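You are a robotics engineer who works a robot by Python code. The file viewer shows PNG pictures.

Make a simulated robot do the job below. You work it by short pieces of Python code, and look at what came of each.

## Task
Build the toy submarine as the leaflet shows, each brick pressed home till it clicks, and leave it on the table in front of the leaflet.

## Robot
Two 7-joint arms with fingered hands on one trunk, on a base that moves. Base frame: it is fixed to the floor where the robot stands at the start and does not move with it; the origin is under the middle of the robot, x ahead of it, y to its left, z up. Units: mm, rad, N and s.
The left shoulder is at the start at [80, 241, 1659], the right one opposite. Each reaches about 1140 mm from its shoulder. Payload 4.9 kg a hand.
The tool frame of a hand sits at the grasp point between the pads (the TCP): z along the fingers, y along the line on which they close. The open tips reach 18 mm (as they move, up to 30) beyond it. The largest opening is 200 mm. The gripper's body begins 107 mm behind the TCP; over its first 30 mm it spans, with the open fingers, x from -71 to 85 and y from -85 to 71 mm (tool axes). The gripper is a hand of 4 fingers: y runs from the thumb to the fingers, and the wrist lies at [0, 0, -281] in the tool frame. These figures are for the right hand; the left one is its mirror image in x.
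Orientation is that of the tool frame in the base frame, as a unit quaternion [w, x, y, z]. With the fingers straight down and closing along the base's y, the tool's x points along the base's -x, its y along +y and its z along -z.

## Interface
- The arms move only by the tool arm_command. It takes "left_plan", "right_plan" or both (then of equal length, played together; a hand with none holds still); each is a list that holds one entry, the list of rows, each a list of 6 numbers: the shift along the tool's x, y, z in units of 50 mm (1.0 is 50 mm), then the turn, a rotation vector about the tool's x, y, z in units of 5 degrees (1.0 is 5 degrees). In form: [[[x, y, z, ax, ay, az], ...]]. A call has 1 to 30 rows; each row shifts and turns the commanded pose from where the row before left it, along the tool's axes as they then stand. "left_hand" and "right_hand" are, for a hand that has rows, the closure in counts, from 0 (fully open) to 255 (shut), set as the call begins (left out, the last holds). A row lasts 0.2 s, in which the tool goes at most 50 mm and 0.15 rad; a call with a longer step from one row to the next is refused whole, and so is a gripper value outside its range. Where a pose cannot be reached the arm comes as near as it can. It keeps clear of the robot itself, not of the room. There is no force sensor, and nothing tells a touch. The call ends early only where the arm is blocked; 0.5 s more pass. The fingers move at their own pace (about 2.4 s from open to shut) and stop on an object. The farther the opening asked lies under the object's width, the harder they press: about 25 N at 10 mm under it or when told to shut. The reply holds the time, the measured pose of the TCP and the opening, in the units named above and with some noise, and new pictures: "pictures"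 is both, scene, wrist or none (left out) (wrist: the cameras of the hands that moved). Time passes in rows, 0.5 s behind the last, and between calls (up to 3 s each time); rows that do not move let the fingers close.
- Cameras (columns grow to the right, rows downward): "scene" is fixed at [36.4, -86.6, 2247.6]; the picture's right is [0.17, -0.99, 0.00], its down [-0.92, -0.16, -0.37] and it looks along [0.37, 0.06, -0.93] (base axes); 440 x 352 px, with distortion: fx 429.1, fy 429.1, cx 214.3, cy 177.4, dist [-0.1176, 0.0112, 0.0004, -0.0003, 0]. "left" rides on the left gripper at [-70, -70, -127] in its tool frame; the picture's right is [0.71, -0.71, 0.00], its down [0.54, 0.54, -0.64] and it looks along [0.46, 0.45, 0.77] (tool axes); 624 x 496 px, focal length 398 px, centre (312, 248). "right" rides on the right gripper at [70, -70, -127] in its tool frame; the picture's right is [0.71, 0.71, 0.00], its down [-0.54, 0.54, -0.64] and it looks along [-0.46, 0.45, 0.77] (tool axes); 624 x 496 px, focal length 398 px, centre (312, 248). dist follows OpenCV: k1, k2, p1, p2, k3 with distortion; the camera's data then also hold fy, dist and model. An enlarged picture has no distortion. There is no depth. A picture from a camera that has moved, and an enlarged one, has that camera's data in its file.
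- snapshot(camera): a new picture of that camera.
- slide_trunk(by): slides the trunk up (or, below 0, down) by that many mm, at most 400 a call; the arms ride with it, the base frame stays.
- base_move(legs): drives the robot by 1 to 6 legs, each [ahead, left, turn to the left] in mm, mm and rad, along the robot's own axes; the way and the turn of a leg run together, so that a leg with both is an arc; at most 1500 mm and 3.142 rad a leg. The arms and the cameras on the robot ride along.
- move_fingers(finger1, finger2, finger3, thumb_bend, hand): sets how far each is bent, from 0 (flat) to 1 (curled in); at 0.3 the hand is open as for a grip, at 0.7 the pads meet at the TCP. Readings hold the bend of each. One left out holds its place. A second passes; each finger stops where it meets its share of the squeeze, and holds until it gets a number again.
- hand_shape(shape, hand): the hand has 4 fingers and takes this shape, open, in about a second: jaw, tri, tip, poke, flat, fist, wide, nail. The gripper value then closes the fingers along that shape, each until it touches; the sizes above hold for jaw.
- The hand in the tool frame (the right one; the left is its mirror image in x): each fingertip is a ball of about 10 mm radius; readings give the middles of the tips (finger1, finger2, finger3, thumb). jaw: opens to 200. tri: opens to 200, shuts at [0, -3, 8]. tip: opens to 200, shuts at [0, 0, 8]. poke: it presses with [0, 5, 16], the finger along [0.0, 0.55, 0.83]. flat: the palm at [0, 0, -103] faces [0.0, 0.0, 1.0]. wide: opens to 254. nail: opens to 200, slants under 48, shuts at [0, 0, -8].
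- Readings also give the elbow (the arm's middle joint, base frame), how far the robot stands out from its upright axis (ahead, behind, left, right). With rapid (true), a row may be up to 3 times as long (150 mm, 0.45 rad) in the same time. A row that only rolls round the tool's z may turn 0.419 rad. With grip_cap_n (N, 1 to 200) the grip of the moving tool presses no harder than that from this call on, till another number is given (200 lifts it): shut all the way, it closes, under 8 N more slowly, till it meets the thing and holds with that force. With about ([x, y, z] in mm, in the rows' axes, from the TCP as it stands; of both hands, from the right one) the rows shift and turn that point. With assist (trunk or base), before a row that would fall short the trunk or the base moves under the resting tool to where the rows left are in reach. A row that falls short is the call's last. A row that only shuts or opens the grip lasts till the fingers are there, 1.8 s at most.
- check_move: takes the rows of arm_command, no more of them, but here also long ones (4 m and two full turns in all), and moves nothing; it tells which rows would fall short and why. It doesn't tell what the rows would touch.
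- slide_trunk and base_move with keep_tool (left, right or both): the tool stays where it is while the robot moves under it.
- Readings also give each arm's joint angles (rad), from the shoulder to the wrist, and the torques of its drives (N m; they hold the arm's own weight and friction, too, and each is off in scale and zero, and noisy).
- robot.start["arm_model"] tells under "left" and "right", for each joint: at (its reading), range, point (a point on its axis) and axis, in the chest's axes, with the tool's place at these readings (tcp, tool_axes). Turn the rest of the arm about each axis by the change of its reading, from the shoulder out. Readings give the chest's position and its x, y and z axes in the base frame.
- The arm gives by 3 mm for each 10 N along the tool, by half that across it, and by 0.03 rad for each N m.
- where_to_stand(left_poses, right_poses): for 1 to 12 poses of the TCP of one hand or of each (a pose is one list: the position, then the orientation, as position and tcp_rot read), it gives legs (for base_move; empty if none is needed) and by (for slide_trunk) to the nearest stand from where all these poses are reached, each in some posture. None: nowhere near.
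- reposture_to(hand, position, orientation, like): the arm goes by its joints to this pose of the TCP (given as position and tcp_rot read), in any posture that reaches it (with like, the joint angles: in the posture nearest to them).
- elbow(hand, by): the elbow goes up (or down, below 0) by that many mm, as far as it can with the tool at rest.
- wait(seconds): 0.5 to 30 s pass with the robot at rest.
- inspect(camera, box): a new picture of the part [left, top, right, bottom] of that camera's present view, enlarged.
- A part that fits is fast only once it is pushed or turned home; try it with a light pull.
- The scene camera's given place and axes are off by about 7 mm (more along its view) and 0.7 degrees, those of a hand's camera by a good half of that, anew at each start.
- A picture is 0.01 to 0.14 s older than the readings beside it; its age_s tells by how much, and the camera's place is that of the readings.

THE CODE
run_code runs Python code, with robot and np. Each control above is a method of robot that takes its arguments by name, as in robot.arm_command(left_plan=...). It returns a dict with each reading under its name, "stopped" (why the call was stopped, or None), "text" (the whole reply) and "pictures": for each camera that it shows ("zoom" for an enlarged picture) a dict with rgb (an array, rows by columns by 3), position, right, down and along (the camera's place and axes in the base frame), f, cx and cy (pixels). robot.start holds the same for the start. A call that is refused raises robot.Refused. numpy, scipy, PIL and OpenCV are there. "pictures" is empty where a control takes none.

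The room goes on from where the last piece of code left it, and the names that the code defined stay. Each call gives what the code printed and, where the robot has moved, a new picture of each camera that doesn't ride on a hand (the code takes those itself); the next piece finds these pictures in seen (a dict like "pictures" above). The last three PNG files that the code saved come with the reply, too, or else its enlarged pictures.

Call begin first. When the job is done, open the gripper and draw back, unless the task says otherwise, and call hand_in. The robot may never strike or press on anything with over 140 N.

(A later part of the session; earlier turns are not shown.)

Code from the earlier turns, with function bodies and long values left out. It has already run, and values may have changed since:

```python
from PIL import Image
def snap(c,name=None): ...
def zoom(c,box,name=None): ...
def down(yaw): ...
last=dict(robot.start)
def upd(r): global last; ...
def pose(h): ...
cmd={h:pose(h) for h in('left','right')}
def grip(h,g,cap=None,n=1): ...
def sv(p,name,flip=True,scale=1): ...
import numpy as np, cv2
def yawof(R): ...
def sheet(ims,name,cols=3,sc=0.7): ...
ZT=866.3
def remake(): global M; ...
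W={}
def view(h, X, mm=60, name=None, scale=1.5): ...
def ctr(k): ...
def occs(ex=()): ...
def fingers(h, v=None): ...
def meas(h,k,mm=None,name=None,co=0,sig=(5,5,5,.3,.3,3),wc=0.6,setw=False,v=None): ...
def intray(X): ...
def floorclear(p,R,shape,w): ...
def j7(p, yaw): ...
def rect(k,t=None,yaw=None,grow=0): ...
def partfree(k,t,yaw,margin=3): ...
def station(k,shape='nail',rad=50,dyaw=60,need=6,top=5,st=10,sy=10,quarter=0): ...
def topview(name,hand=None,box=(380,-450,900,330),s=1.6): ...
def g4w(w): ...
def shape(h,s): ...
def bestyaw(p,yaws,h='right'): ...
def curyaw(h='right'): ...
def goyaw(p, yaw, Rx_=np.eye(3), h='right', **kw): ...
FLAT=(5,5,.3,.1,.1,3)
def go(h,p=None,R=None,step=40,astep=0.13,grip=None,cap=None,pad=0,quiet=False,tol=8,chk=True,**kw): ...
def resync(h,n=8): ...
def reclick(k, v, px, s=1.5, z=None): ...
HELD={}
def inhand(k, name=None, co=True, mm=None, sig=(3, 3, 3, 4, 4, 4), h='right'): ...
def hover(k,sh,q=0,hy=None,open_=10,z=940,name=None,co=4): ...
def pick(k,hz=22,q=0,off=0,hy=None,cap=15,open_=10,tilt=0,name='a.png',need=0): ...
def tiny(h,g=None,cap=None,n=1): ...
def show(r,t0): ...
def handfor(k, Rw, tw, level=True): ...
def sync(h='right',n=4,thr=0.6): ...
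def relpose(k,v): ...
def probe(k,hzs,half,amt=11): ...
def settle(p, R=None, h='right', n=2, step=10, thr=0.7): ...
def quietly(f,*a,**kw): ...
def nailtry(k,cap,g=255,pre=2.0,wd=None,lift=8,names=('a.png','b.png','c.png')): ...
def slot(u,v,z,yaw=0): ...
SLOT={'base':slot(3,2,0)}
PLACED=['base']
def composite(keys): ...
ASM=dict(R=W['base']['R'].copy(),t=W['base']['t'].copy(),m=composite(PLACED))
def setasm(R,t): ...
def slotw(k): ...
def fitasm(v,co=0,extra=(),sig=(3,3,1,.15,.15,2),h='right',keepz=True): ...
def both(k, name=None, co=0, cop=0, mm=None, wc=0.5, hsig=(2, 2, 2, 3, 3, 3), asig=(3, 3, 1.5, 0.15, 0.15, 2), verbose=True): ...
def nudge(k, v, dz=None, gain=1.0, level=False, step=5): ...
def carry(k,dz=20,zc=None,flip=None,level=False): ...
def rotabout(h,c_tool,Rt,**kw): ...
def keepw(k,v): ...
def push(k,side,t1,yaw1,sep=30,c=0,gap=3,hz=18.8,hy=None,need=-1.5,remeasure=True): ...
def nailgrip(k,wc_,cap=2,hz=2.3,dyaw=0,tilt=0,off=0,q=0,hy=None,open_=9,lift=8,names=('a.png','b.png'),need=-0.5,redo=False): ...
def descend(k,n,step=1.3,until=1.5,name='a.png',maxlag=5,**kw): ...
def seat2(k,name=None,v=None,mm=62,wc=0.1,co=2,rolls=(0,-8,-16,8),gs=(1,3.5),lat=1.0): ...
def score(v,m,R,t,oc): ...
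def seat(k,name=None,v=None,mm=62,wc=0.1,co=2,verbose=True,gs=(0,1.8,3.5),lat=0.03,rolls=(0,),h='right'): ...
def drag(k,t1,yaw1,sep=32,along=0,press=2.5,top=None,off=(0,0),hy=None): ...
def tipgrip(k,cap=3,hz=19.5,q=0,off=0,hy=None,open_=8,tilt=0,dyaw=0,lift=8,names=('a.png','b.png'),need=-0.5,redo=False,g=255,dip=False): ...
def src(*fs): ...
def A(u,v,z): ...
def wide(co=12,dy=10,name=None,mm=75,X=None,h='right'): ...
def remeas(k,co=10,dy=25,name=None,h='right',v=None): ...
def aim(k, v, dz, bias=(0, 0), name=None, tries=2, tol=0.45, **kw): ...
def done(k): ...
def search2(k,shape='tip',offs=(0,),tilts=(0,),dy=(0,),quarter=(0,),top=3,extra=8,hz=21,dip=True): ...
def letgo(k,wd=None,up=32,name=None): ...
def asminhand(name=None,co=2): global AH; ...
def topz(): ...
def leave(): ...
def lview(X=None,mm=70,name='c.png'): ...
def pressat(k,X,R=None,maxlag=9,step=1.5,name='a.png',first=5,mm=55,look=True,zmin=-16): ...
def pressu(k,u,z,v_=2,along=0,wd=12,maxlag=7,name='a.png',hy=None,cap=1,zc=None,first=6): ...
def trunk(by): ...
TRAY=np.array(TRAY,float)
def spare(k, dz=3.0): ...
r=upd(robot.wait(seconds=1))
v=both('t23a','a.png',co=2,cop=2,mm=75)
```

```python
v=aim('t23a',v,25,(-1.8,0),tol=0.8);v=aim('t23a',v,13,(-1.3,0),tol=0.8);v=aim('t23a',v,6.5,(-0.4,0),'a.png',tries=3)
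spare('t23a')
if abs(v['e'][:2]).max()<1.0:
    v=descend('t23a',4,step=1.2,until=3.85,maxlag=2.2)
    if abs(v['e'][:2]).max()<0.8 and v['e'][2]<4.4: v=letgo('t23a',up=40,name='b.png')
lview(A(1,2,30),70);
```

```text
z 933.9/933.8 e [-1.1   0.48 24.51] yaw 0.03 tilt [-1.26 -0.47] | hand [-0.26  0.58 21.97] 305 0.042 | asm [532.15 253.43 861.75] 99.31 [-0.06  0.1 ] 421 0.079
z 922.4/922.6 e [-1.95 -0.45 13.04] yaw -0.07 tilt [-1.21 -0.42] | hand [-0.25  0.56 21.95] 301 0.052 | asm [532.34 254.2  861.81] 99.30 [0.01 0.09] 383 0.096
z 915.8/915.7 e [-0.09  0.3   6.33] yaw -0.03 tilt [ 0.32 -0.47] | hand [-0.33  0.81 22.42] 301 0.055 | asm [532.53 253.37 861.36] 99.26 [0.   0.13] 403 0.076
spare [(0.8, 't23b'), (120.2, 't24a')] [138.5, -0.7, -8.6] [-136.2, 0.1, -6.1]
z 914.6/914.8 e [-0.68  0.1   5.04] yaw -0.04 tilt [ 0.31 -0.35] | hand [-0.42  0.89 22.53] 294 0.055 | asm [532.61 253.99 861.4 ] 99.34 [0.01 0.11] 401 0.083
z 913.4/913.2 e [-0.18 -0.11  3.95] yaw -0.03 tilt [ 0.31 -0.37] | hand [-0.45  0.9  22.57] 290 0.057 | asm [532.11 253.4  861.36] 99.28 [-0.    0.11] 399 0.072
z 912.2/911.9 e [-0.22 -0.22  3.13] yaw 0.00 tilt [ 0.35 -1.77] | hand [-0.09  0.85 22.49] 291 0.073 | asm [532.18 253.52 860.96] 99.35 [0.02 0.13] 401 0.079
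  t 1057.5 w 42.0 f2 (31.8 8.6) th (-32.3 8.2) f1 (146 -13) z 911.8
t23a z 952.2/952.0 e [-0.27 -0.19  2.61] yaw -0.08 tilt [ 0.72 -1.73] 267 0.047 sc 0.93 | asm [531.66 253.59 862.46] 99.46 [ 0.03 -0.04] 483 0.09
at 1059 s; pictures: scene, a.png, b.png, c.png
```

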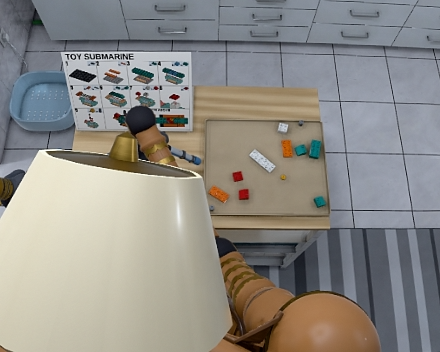

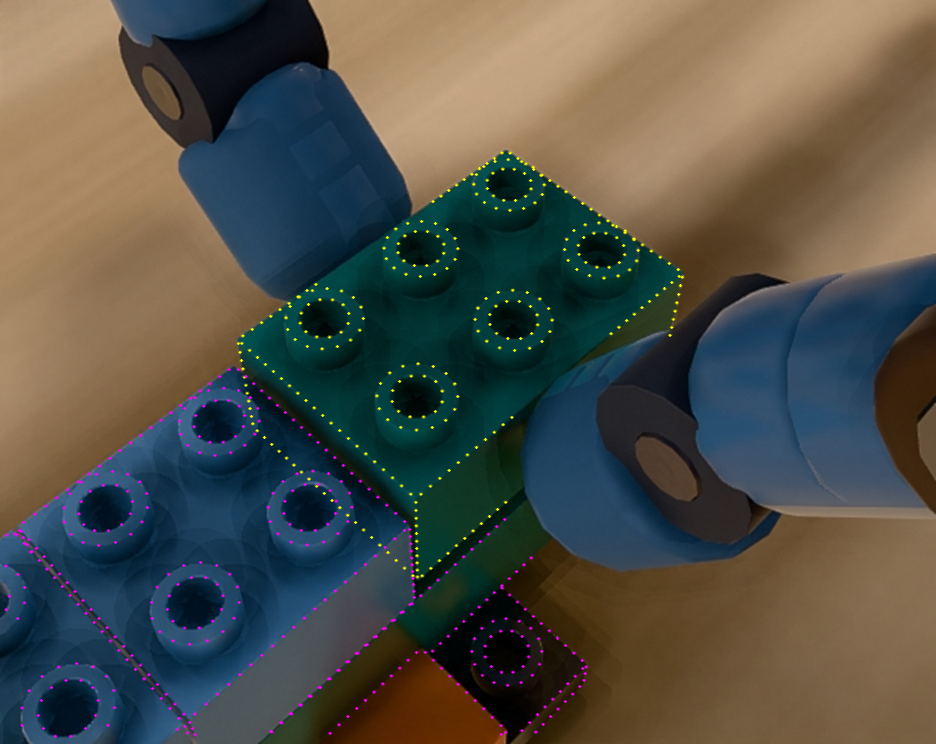

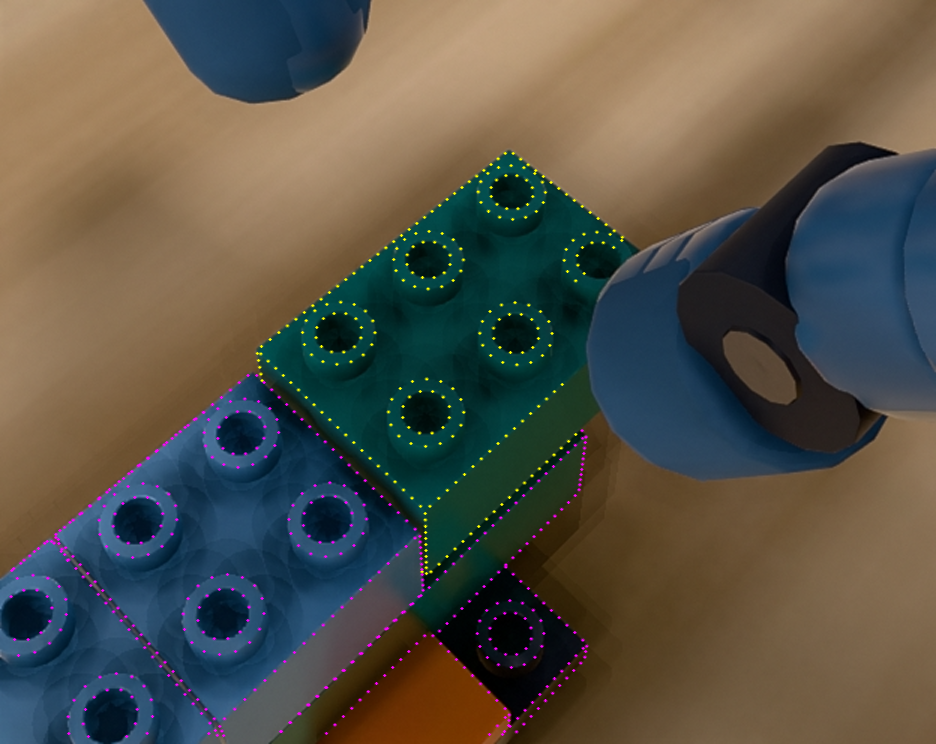

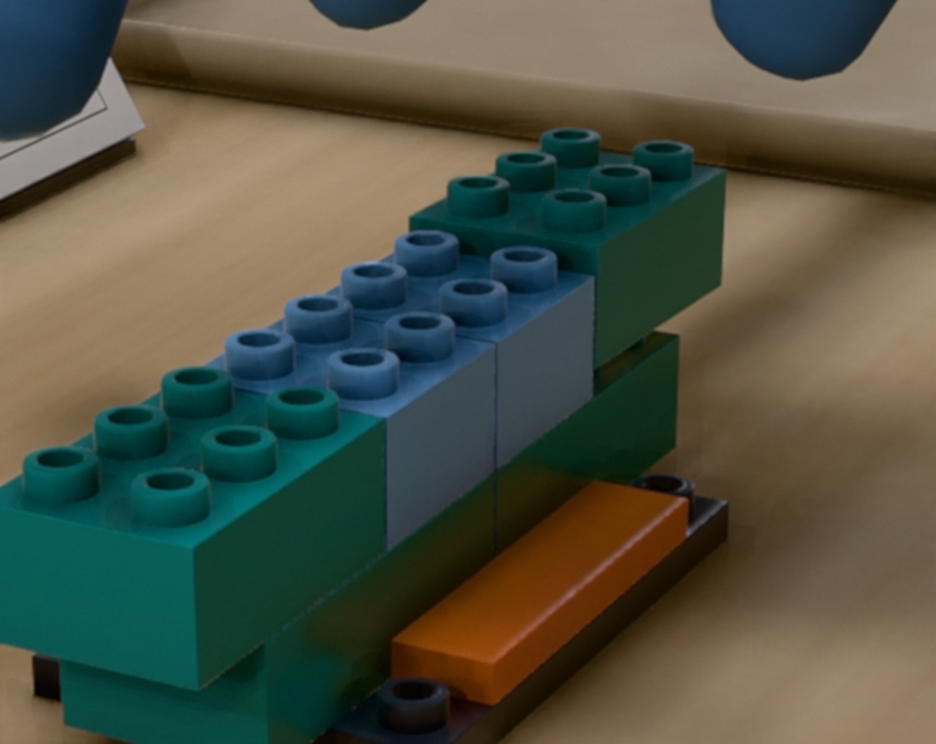

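```python
pressu('t23a',0.1,44.8+3.2,along=45,wd=7,first=7,maxlag=9)
done('t23a');wide(co=8,dy=6,X=A(1.5,2,30));v=seat('t23a','b.png',mm=70);lview(A(2,2,30),70);
```

```text
w 8.1
press 5.5/5.6 4.0/4.3 2.5/4.3 1.0/5.0 -0.5/3.6 -2.0/3.1 -3.5/2.1 -5.0/0.5 -6.5/0.6 -8.0/0.4 -9.5/-1.1 -11.0/-1.1 torques 19.11 3.91
  t 1071.8 w 7.4 f2 (12.1 6.8) th (-12.7 7.7) f1 (146 -12) z 926.0
  t 1072.6 w 6.5 f2 (15.6 9.9) th (-12.7 7.7) f1 (146 -12) z 950.3
asm [533.16 252.4  861.29] 99.55 [0.08 0.14] 826 0.112 sc 0.99
t23a z 949.1/950.0 e [-0.01  0.   -0.5 ] yaw 0.07 tilt [ 0.07 -0.33] 275 0.079 sc 0.97 | asm [533.15 252.12 862.25] 99.54 [0.01 0.1 ] 350 0.106
at 1074 s; pictures: scene, a.png, b.png, c.png
```

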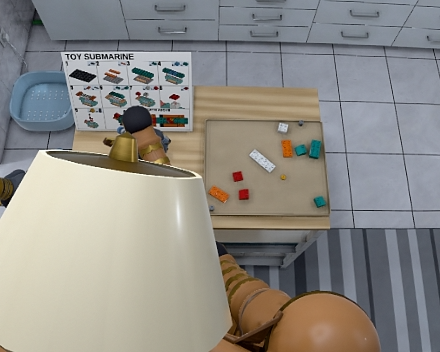

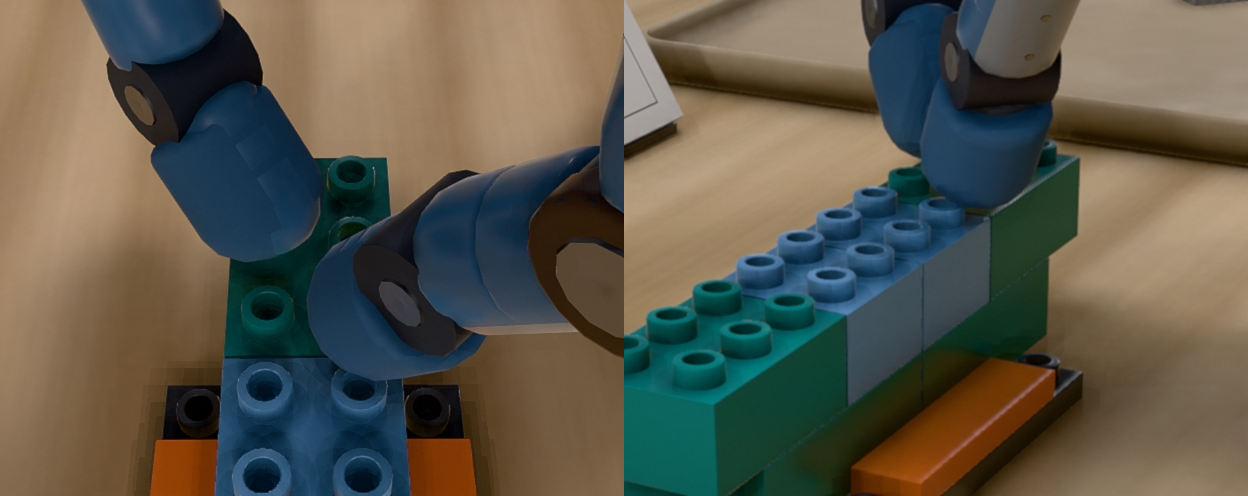

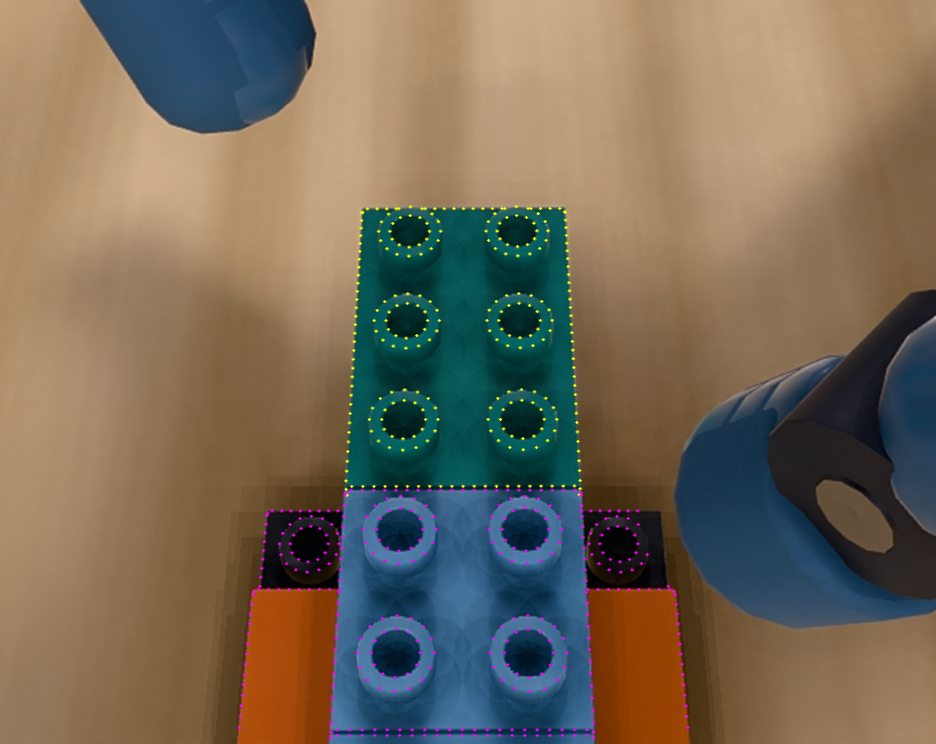

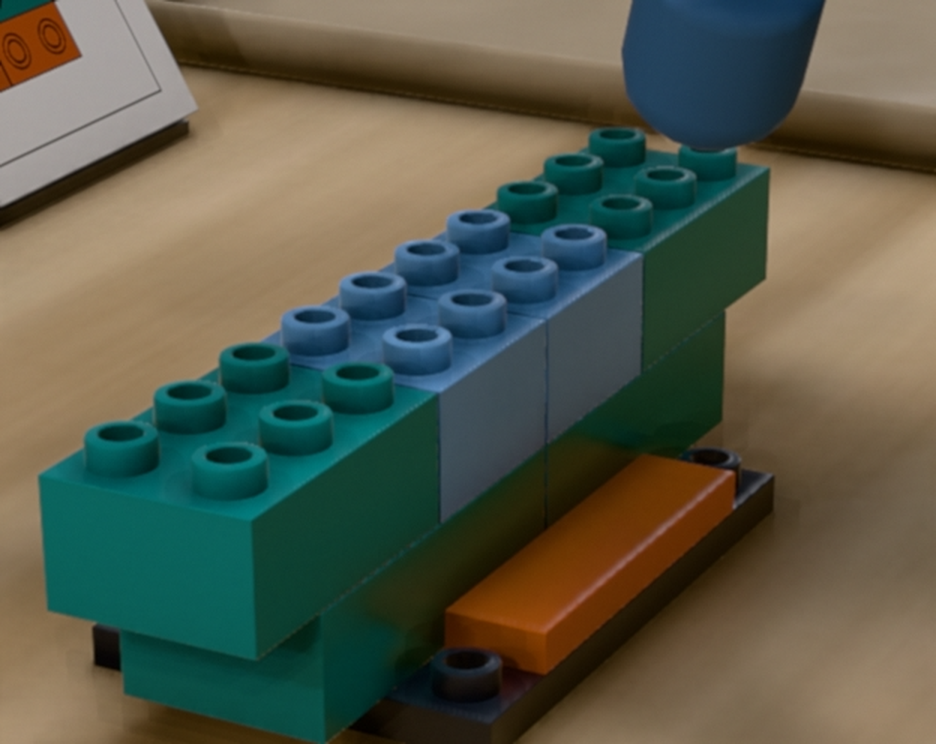

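```python
leave()
import os
print([f for f in os.listdir('.') if f.endswith('.png')])
z=zoom('scene',[58,48,198,138],'a.png')
sv(snap('left'),'b.png',True,1.6)
```

```text
['a.png', 'c.png', 'l.png', 'z.png', 'left.png', 'b.png', 'right.png']
at 1076 s; pictures: scene, a.png, b.png
```

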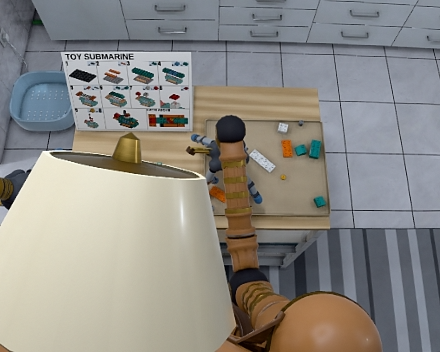

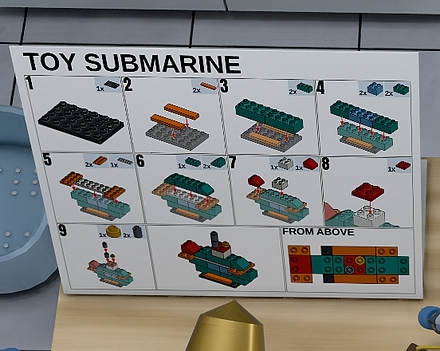

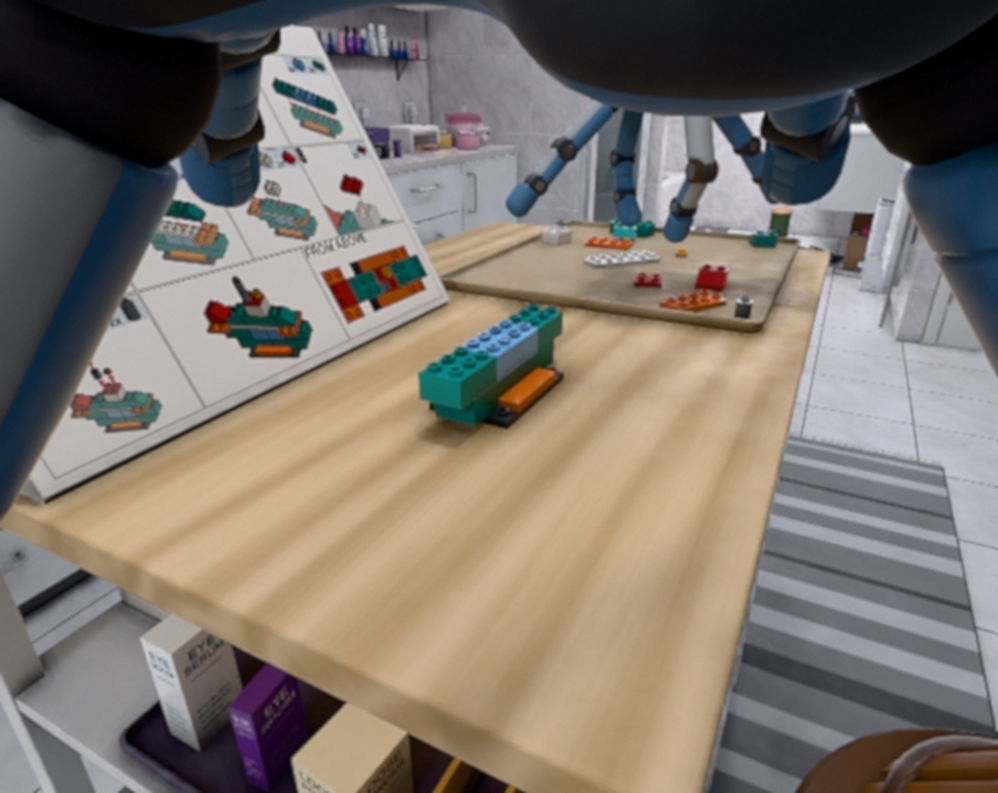

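```python
def zs(box,name,s=2):
    z=zoom('scene',box);Image.fromarray(z['rgb']).resize((440*s,352*s),Image.LANCZOS).save(name)
zs([70,80,134,131],'a.png');zs([130,80,194,131],'b.png');zs([108,92,194,140],'c.png')
```

```text
at 1076 s; pictures: a.png, b.png, c.png
```

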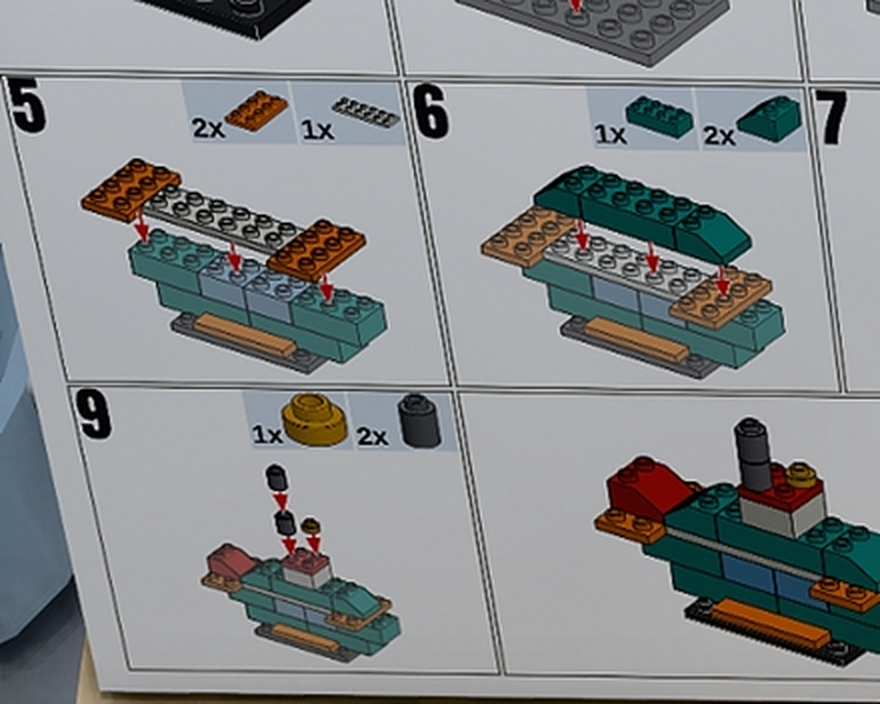

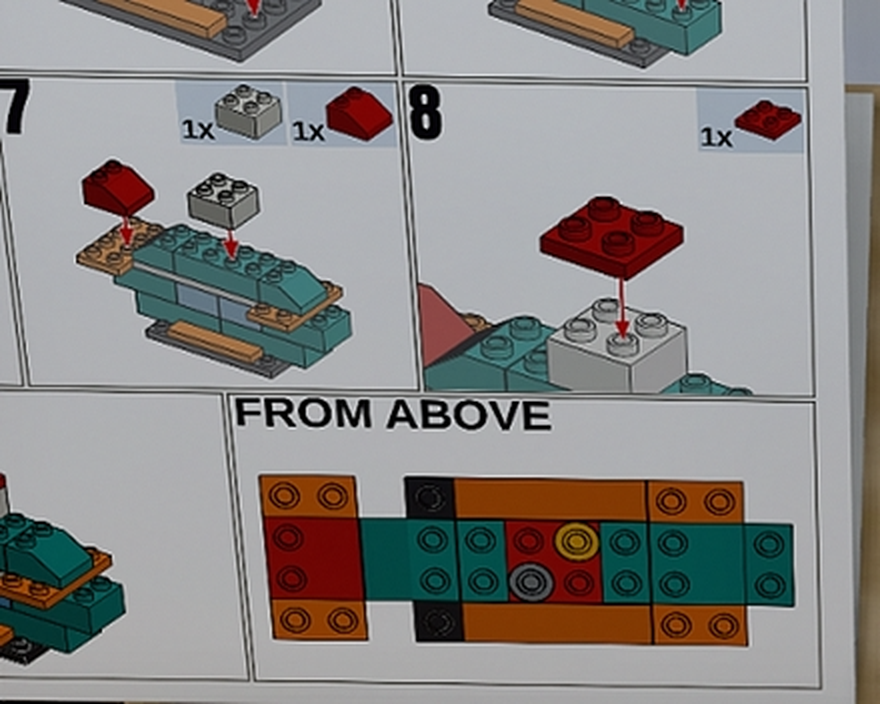

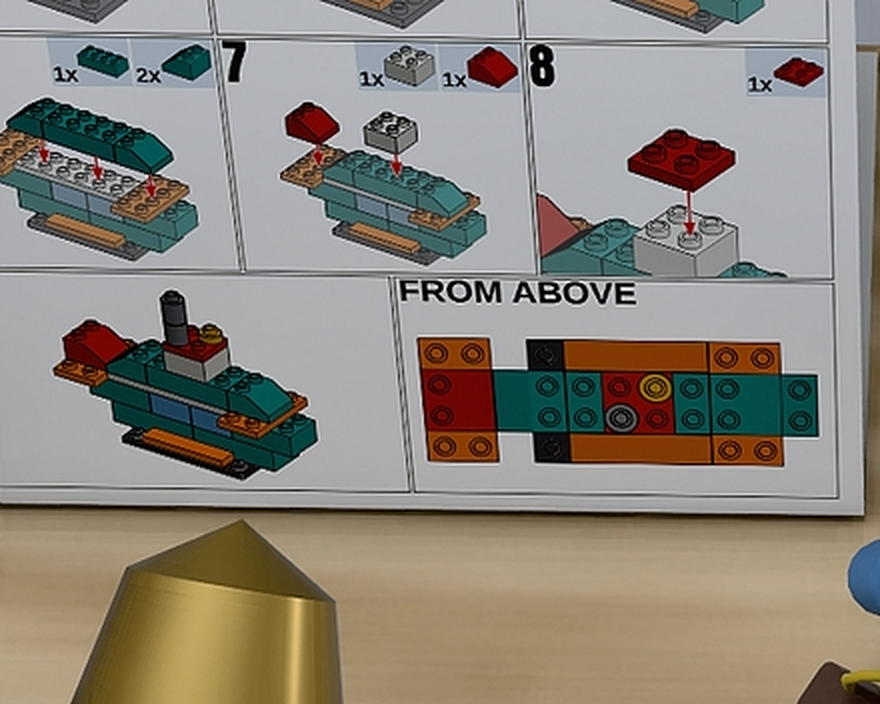

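```python
for k in ['oplA','oplB','wpl']:search2(k,'nail',quarter=(0,),dy=(0,-4,4),tilts=(0,-2,2),offs=(0,-4,4,-8,8),extra=8,hz=4.2,top=3)
topview('a.png')
```

```text
oplA c -6.8 q 0 off -8 tilt -2 dyaw 0  clear: [('rim3', -6.8, (-136, 0)), ('grayB', -4.8, (0, -55)), ('rim0', 0.9, (0, -55)), ('redpl', 20.6, (0, 55))]
oplA c -8.6 q 0 off -4 tilt -2 dyaw 0  clear: [('grayB', -8.6, (0, -55)), ('rim3', -7.4, (-136, 0)), ('rim0', 3.0, (0, -55)), ('redpl', 17.9, (0, 55))]
oplA c -8.8 q 0 off 0 tilt -2 dyaw -4  clear: [('grayB', -8.8, (0, -55)), ('rim3', -8.3, (-128, 0)), ('rim0', 3.2, (0, -55)), ('redpl', 12.8, (0, 55))]
oplB c -4.6 q 0 off -8 tilt 0 dyaw 4  clear: [('slA', -4.6, (0, 55)), ('rim1', 10.5, (128, 0)), ('t24b', 13.5, (0, 65)), ('yel', 17.7, (-128, 0))]
oplB c -4.2 q 0 off -8 tilt -2 dyaw 4  clear: [('slA', -4.2, (0, 55)), ('rim1', 10.6, (128, 0)), ('t24b', 13.7, (0, 65)), ('yel', 17.8, (-128, 0))]
oplB c -5.1 q 0 off -8 tilt 2 dyaw 4  clear: [('slA', -5.1, (0, 55)), ('rim1', 11.1, (128, 0)), ('t24b', 13.2, (0, 65)), ('yel', 17.7, (-128, 0))]
wpl c 11.2 q 0 off 0 tilt 0 dyaw 0  clear: [('yel', 13.9, (-128, 0)), ('redpl', 24.9, (0, -65)), ('oplB', 26.8, (0, 65)), ('slR', 46.6, (0, -76))]
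wpl c 11.2 q 0 off 0 tilt 0 dyaw -4  clear: [('yel', 15.2, (-128, 0)), ('redpl', 23.0, (0, -65)), ('oplB', 24.4, (0, 65)), ('rim1', 40.9, (143, 0))]
wpl c 11.2 q 0 off 0 tilt 0 dyaw 4  clear: [('yel', 15.2, (-128, 0)), ('redpl', 27.1, (0, -65)), ('oplB', 29.5, (0, 65)), ('slR', 43.7, (0, -76))]
at 1076 s; pictures: a.png
```

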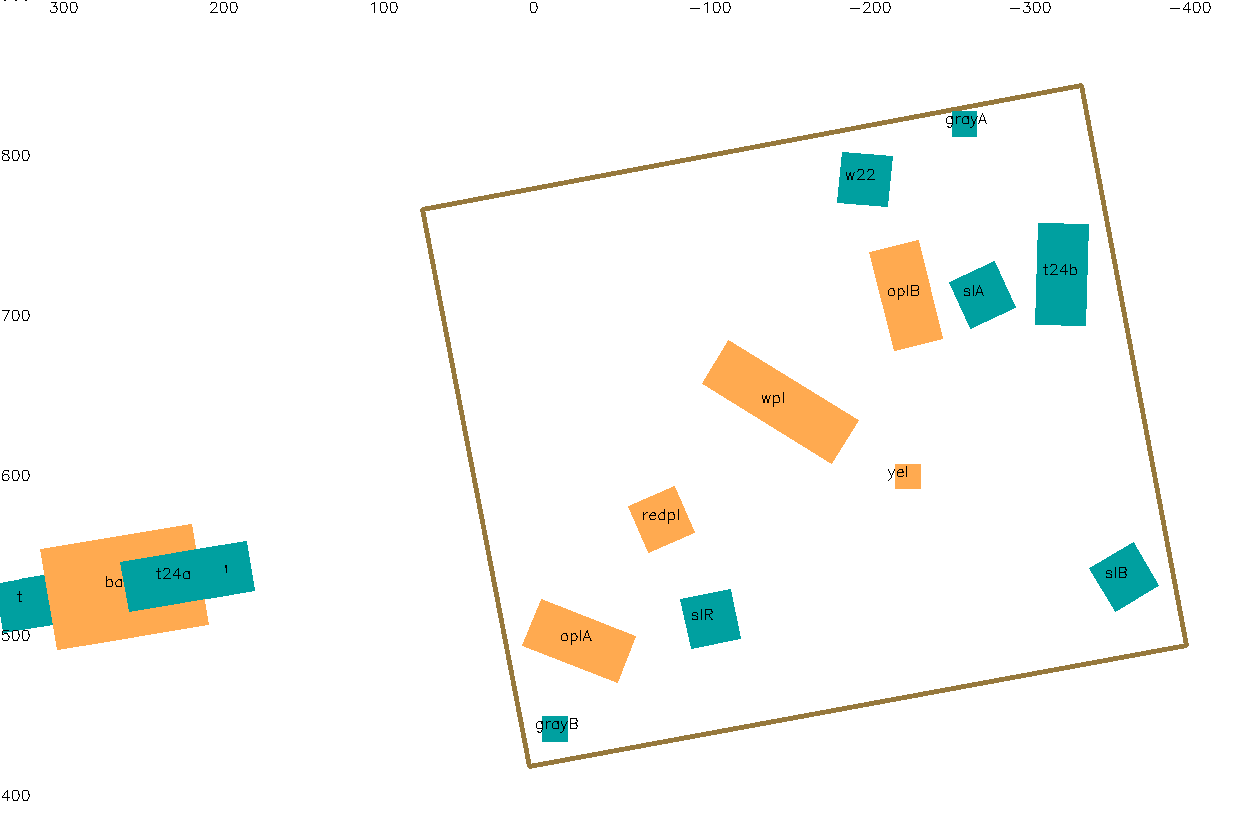

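```python
def floorok(t,yaw,sh='nail',hz=4.2):
    R=down(yaw);return [bool(intray([t+[0,0,hz]+R@[s*135,0,0]])[0]) for s in(1,-1)]
stB=station('oplB','nail',rad=70,dyaw=10,need=6,top=4,st=10,sy=10)
stA=station('oplA','nail',rad=90,dyaw=30,need=4,top=6,st=10,sy=10)
print([floorok(*s) for s in stB],[floorok(*s) for s in stA])
```

```text
oplB 20 0 10  clear: [('slA', 10.1, (0, 40)), ('t24b', 12.4, (0, 76)), ('rim1', 19.8, (128, 0)), ('yel', 33.0, (-128, 0))]
oplB 10 20 10  clear: [('slA', 9.4, (0, 40)), ('yel', 12.2, (-128, 0)), ('rim1', 13.6, (128, 0)), ('wpl', 21.2, (0, -66))]
oplB 10 60 0  clear: [('wpl', 8.6, (-128, 0)), ('yel', 10.0, (-143, 0)), ('slA', 19.3, (0, 66)), ('w22', 22.5, (0, 55))]
oplB 0 60 -10  clear: [('slA', 10.8, (0, 76)), ('wpl', 12.1, (-128, 0)), ('rim1', 13.7, (128, 0)), ('w22', 34.0, (120, 0))]
oplA 10 -10 20  clear: [('grayB', 6.0, (0, -66)), ('rim3', 11.5, (0, -66)), ('redpl', 15.9, (0, 55)), ('slR', 23.9, (-120, 0))]
oplA 10 0 30  clear: [('grayB', 5.8, (0, -55)), ('rim3', 11.7, (0, -66)), ('slR', 18.5, (-120, 0)), ('rim0', 29.5, (0, -40))]
oplA 10 -10 30  clear: [('rim3', 10.7, (0, -66)), ('grayB', 15.7, (0, -55)), ('redpl', 24.8, (0, 55)), ('slR', 26.4, (-120, 0))]
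oplA 10 -20 20  clear: [('redpl', 7.0, (0, 55)), ('rim3', 10.3, (0, -55)), ('grayB', 15.7, (0, -66)), ('slR', 32.5, (-120, 0))]
oplA 20 -10 20  clear: [('grayB', 6.1, (0, -66)), ('redpl', 12.0, (0, 55)), ('rim3', 18.0, (0, -66)), ('slR', 25.6, (-120, 0))]
oplA 20 0 30  clear: [('grayB', 7.5, (0, -66)), ('rim3', 18.3, (0, -66)), ('slR', 20.1, (-120, 0)), ('redpl', 30.6, (0, 55))]
[[False, True], [False, True], [False, True], [False, True]] [[False, True], [False, True], [False, True], [False, True], [False, True], [False, True]]
at 1076 s; pictures: none, as the robot has not moved
```

```python
leave()
hy,wd=hover('oplA','tip',open_=30,name='a.png');w=W['oplA']
quietly(meas,'right','grayB',co=3,sig=FLAT)
drag('oplA',w['t']+[12,-10,0],yawof(w['R'])+30,press=4.5,top=7.4)
v=remeas('oplA',co=8,dy=30,name='b.png')
```

```text
oplA [501.21 -32.21 866.21] yaw -111.79 tilt [-0.02 -0.03] 398 0.037 [0.04 0.08 0.16]
  clear: [('rim0', 14.7, (0, 27)), ('slR', 29.4, (0, -35)), ('wpl', 36.5, (-143, 0)), ('grayB', 37.0, (0, -18))]
  clear: [('rim0', 17.0, (0, 27)), ('slR', 20.1, (0, -35)), ('redpl', 42.3, (0, -27)), ('grayB', 45.3, (0, 18))]
  clear: [('slR', 13.2, (0, -35)), ('rim0', 20.8, (0, 27)), ('redpl', 29.5, (0, -27)), ('grayB', 45.0, (0, 27))]
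touch 893.2/894.9 891.7/892.1 890.2/890.1 888.7/890.4 887.2/890.4 885.7/889.8
right at [512.7 -39.1 891.5] err [-0.5  3.1  6.2] rot err [-0.09 -0.35 -0.3 ] w 12.9
oplA [510.05 -46.15 866.79] yaw -99.64 tilt [0.02 0.02] 420 0.051 [0.05 0.07 0.17]
  score 0.97
at 1096 s; pictures: scene, a.png, b.png
```

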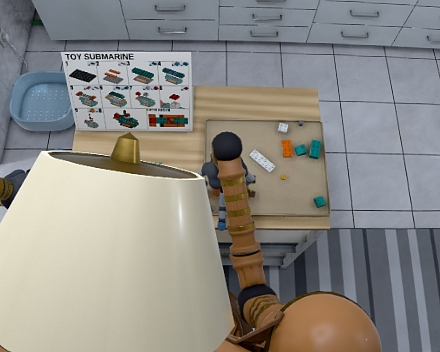

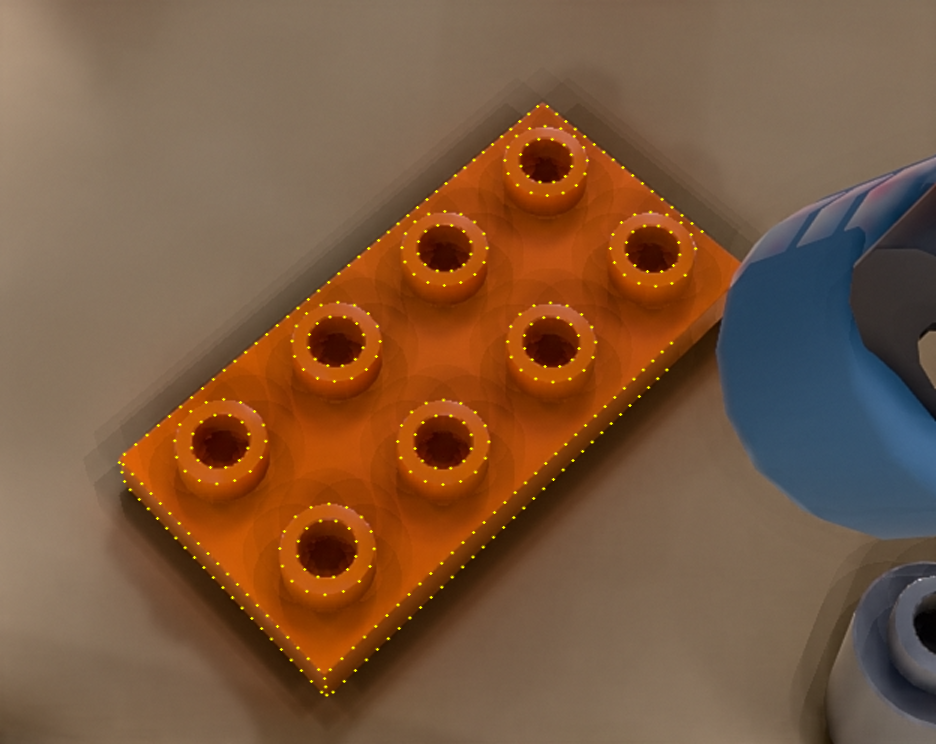

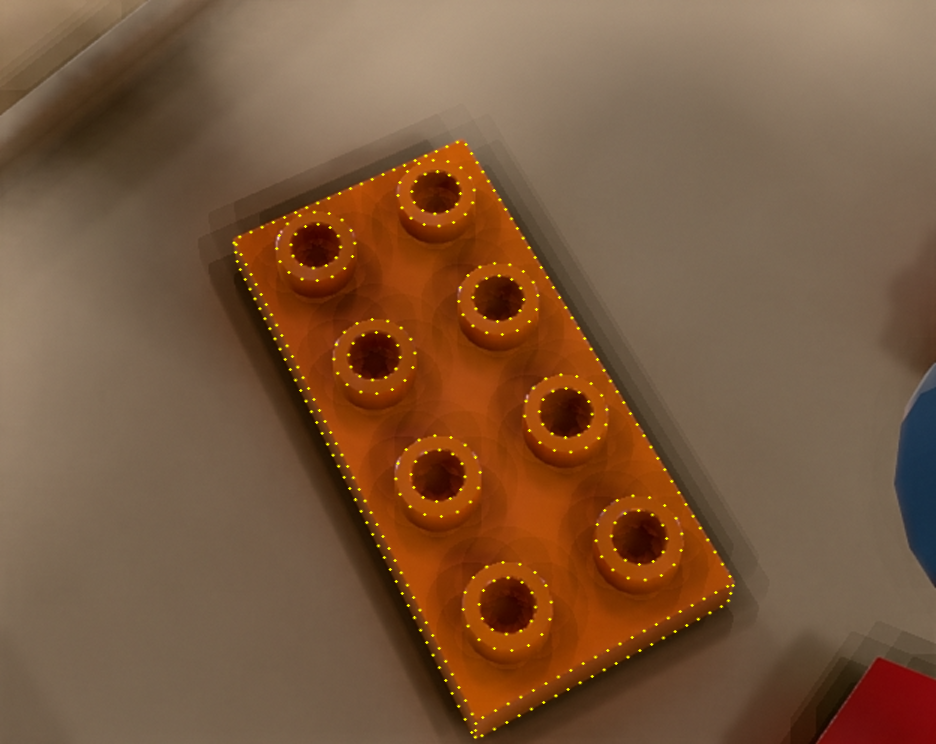

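```python
search2('oplA','nail',quarter=(0,),dy=(0,-4,4),tilts=(0,),offs=(0,-4,4),extra=8,hz=4.2,top=4)
for k in ['grayB','redpl','slR']:
    v=meas('right',k,co=3,sig=FLAT);print('   was',W[k]['t'],yawof(W[k]['R']),'sc %.2f'%score(v,M[W[k]['ty']],*v['fit'],occs([k])+fingers('right',v)))
```

```text
oplA c 6.7 q 0 off 0 tilt 0 dyaw 4  clear: [('grayB', 6.7, (0, -55)), ('redpl', 10.1, (0, 55)), ('rim3', 14.8, (0, -55)), ('slR', 28.8, (-120, 0))]
oplA c 7.2 q 0 off 4 tilt 0 dyaw 4  clear: [('redpl', 7.2, (0, 55)), ('grayB', 10.4, (0, -55)), ('rim3', 13.6, (0, -55)), ('slR', 32.1, (-120, 0))]
oplA c 4.5 q 0 off 4 tilt 0 dyaw 0  clear: [('redpl', 4.5, (0, 55)), ('grayB', 6.7, (0, -65)), ('rim3', 14.6, (0, -55)), ('slR', 32.6, (-120, 0))]
oplA c 3.2 q 0 off 0 tilt 0 dyaw 0  clear: [('grayB', 3.2, (0, -55)), ('redpl', 7.3, (0, 55)), ('rim3', 15.9, (0, -55)), ('rim0', 29.2, (0, -55))]
grayB [446.32 -16.66 866.37] yaw 0.00 tilt [-0.  0.] 102 0.085 [0.05 0.17 0.29]
   was [444.4  -16.82 866.3 ] 1.4656755651161053e-06 sc 0.91
redpl [577.84 -82.95 866.33] yaw -66.41 tilt [ 0.01 -0.  ] 78 0.028 [0.21 0.1  0.3 ]
   was [575.09 -83.71 866.3 ] -66.44668700709519 sc 0.88
slR [ 515.14 -113.84  866.41] yaw 102.95 tilt [-0.01 -0.01] 182 0.064 [0.09 0.04 0.22]
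   was [ 512.94 -114.08  866.3 ] 101.6912205164334 sc 0.95
at 1096 s; pictures: 2262_zoom.png, 2263_zoom.png, 2264_zoom.png
```

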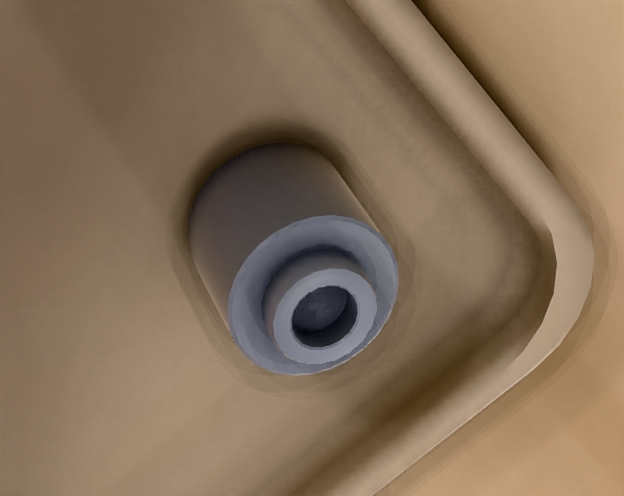

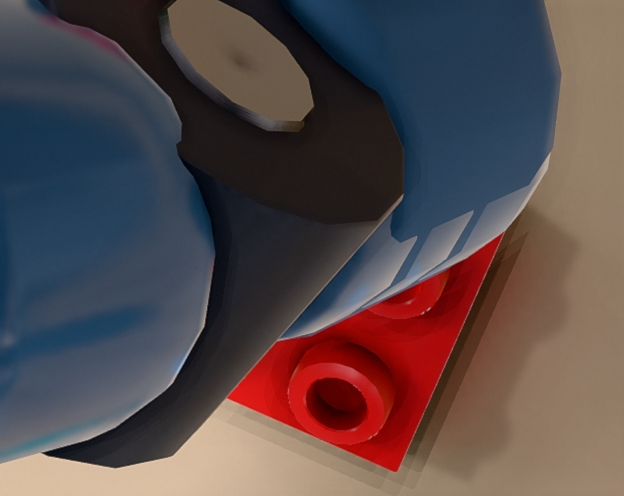

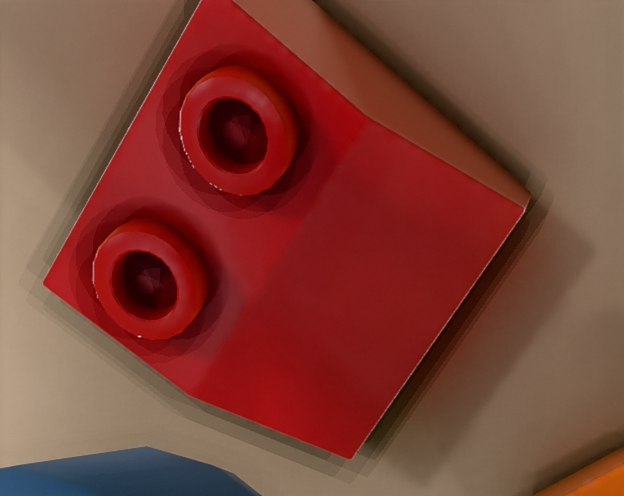

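```python
for k in ['grayB','redpl','slR','wpl','yel','slB']:W[k]['t']=W[k]['t']+[2.2,0.5,0]
TRAY[0]+=[2.2,0.5];TRAY[3]+=[2.2,0.5]
nailgrip('oplA',21,cap=3,hz=4.2,dyaw=3,off=2,open_=8,need=2)
```

```text
oplA [509.91 -47.07 866.92] yaw -99.61 tilt [-0.01 -0.01] 348 0.043 [0.06 0.08 0.18]
  clear: [('redpl', 7.6, (0, 55)), ('grayB', 8.8, (0, -55)), ('rim3', 12.2, (0, -55)), ('slR', 32.0, (-120, 0))]
hand to part [ 2.35 -0.15 14.96]
before [ 2.34 -0.26  3.9 ]
  t 0.0 w 39.8 f2 (29.1 -8.4) th (-30.2 -8.4) f1 (145 -12) z 871.1
  t 1.6 w 24.8 f2 (22.0 -8.0) th (-21.4 -8.3) f1 (137 -6) z 871.5
  t 2.3 w 24.8 f2 (22.0 -8.0) th (-21.4 -8.3) f1 (137 -6) z 871.5
  t 3.0 w 24.8 f2 (22.0 -8.0) th (-21.4 -8.3) f1 (137 -6) z 871.5
closed [ 2.66 -0.31  4.3 ] [-0.1   0.34]
  t 3.9 w 24.8 f2 (22.0 -8.0) th (-21.4 -8.3) f1 (137 -6) z 878.3
in hand oplA [ 2.69 -0.36  4.26] rel yaw -0.23 tilt(world) [-0.12  0.49] z 874.5 {'n': 326, 'med': 0.046, 'sd': array([0.12, 0.13, 0.2 , 0.19, 0.22, 0.1 ])}
  t 5.9 w 24.8 f2 (22.0 -8.0) th (-21.4 -8.3) f1 (137 -6) z 878.2
in hand oplA [ 2.66 -0.32  4.31] rel yaw -0.22 tilt(world) [-0.16  0.53] z 874.4 {'n': 327, 'med': 0.047, 'sd': array([0.12, 0.13, 0.2 , 0.19, 0.22, 0.1 ])}
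at 1112 s; pictures: scene, a.png, b.png
```

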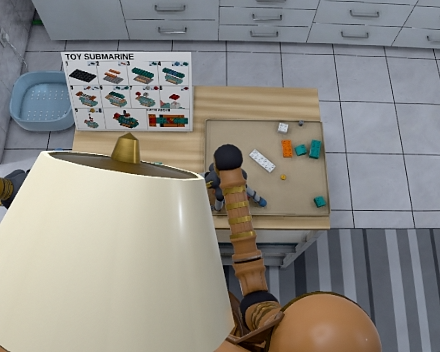

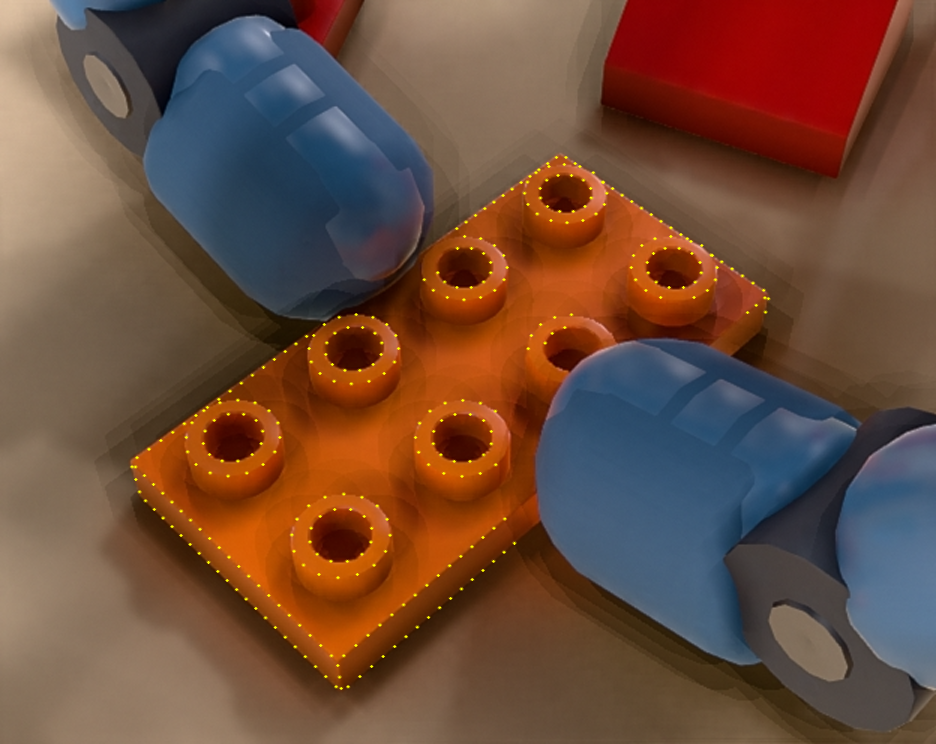

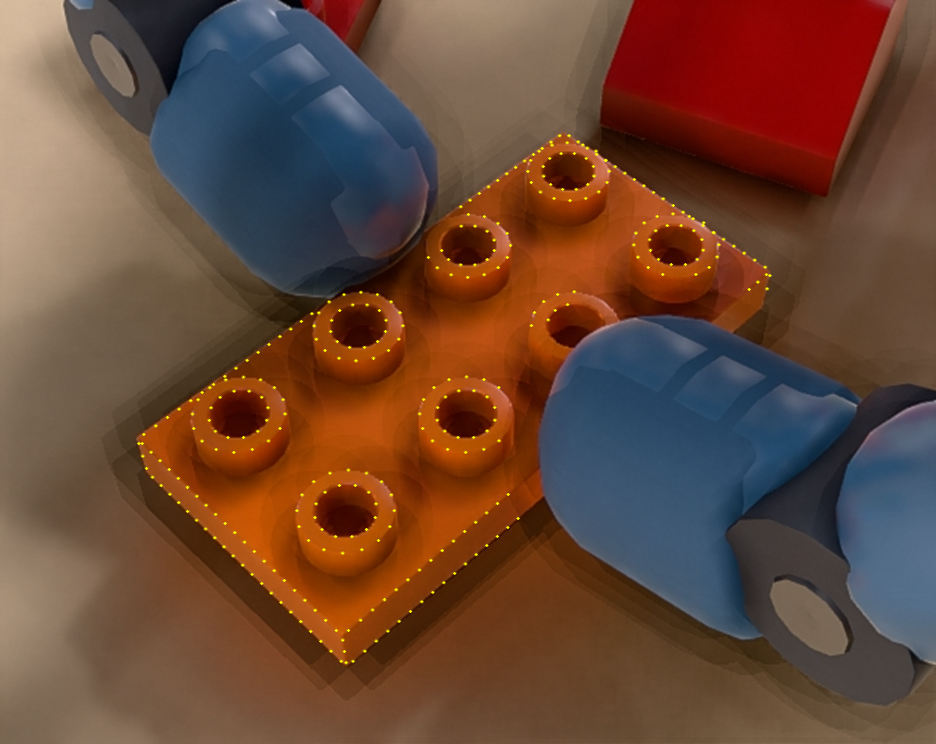

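```python
SLOT['oplA']=slot(6,2,44.8,90)
carry('oplA',dz=18,zc=940);print(last['right_width'],last['right_joint angles'])
v=both('oplA',co=4,cop=2,mm=70)
v=aim('oplA',v,7.5,(0,0),'a.png',tries=3)
lview(A(5.5,2,42),55);
```

```text
clear: [('leaflet', 32.1, (-143, 0)), ('rim0', 197.4, (0, -77)), ('grayB', 244.6, (0, -77)), ('rim3', 249.1, (0, -77))]
24.5 [-0.756, 0.641, -0.185, 1.023, 0.127, -1.663, -0.82]
z 928.2/928.8 e [-0.19 -1.66 17.28] yaw -0.25 tilt [-0.16  0.17] | hand [2.52 0.   4.73] 324 0.052 | asm [531.71 252.59 861.8 ] 99.54 [-0.01  0.13] 471 0.082
z 918.4/918.3 e [-0.01 -0.64  7.9 ] yaw 0.23 tilt [-0.06  0.23] | hand [ 2.57 -0.05  4.63] 325 0.053 | asm [532.08 252.75 861.34] 99.54 [0.01 0.14] 337 0.088
z 918.0/918.5 e [0.18 0.31 7.91] yaw 0.23 tilt [-0.06  0.09] | hand [ 2.6  -0.07  4.58] 322 0.053 | asm [531.64 252.52 861.25] 99.59 [-0.03  0.15] 327 0.079
at 1121 s; pictures: scene, a.png, c.png
```

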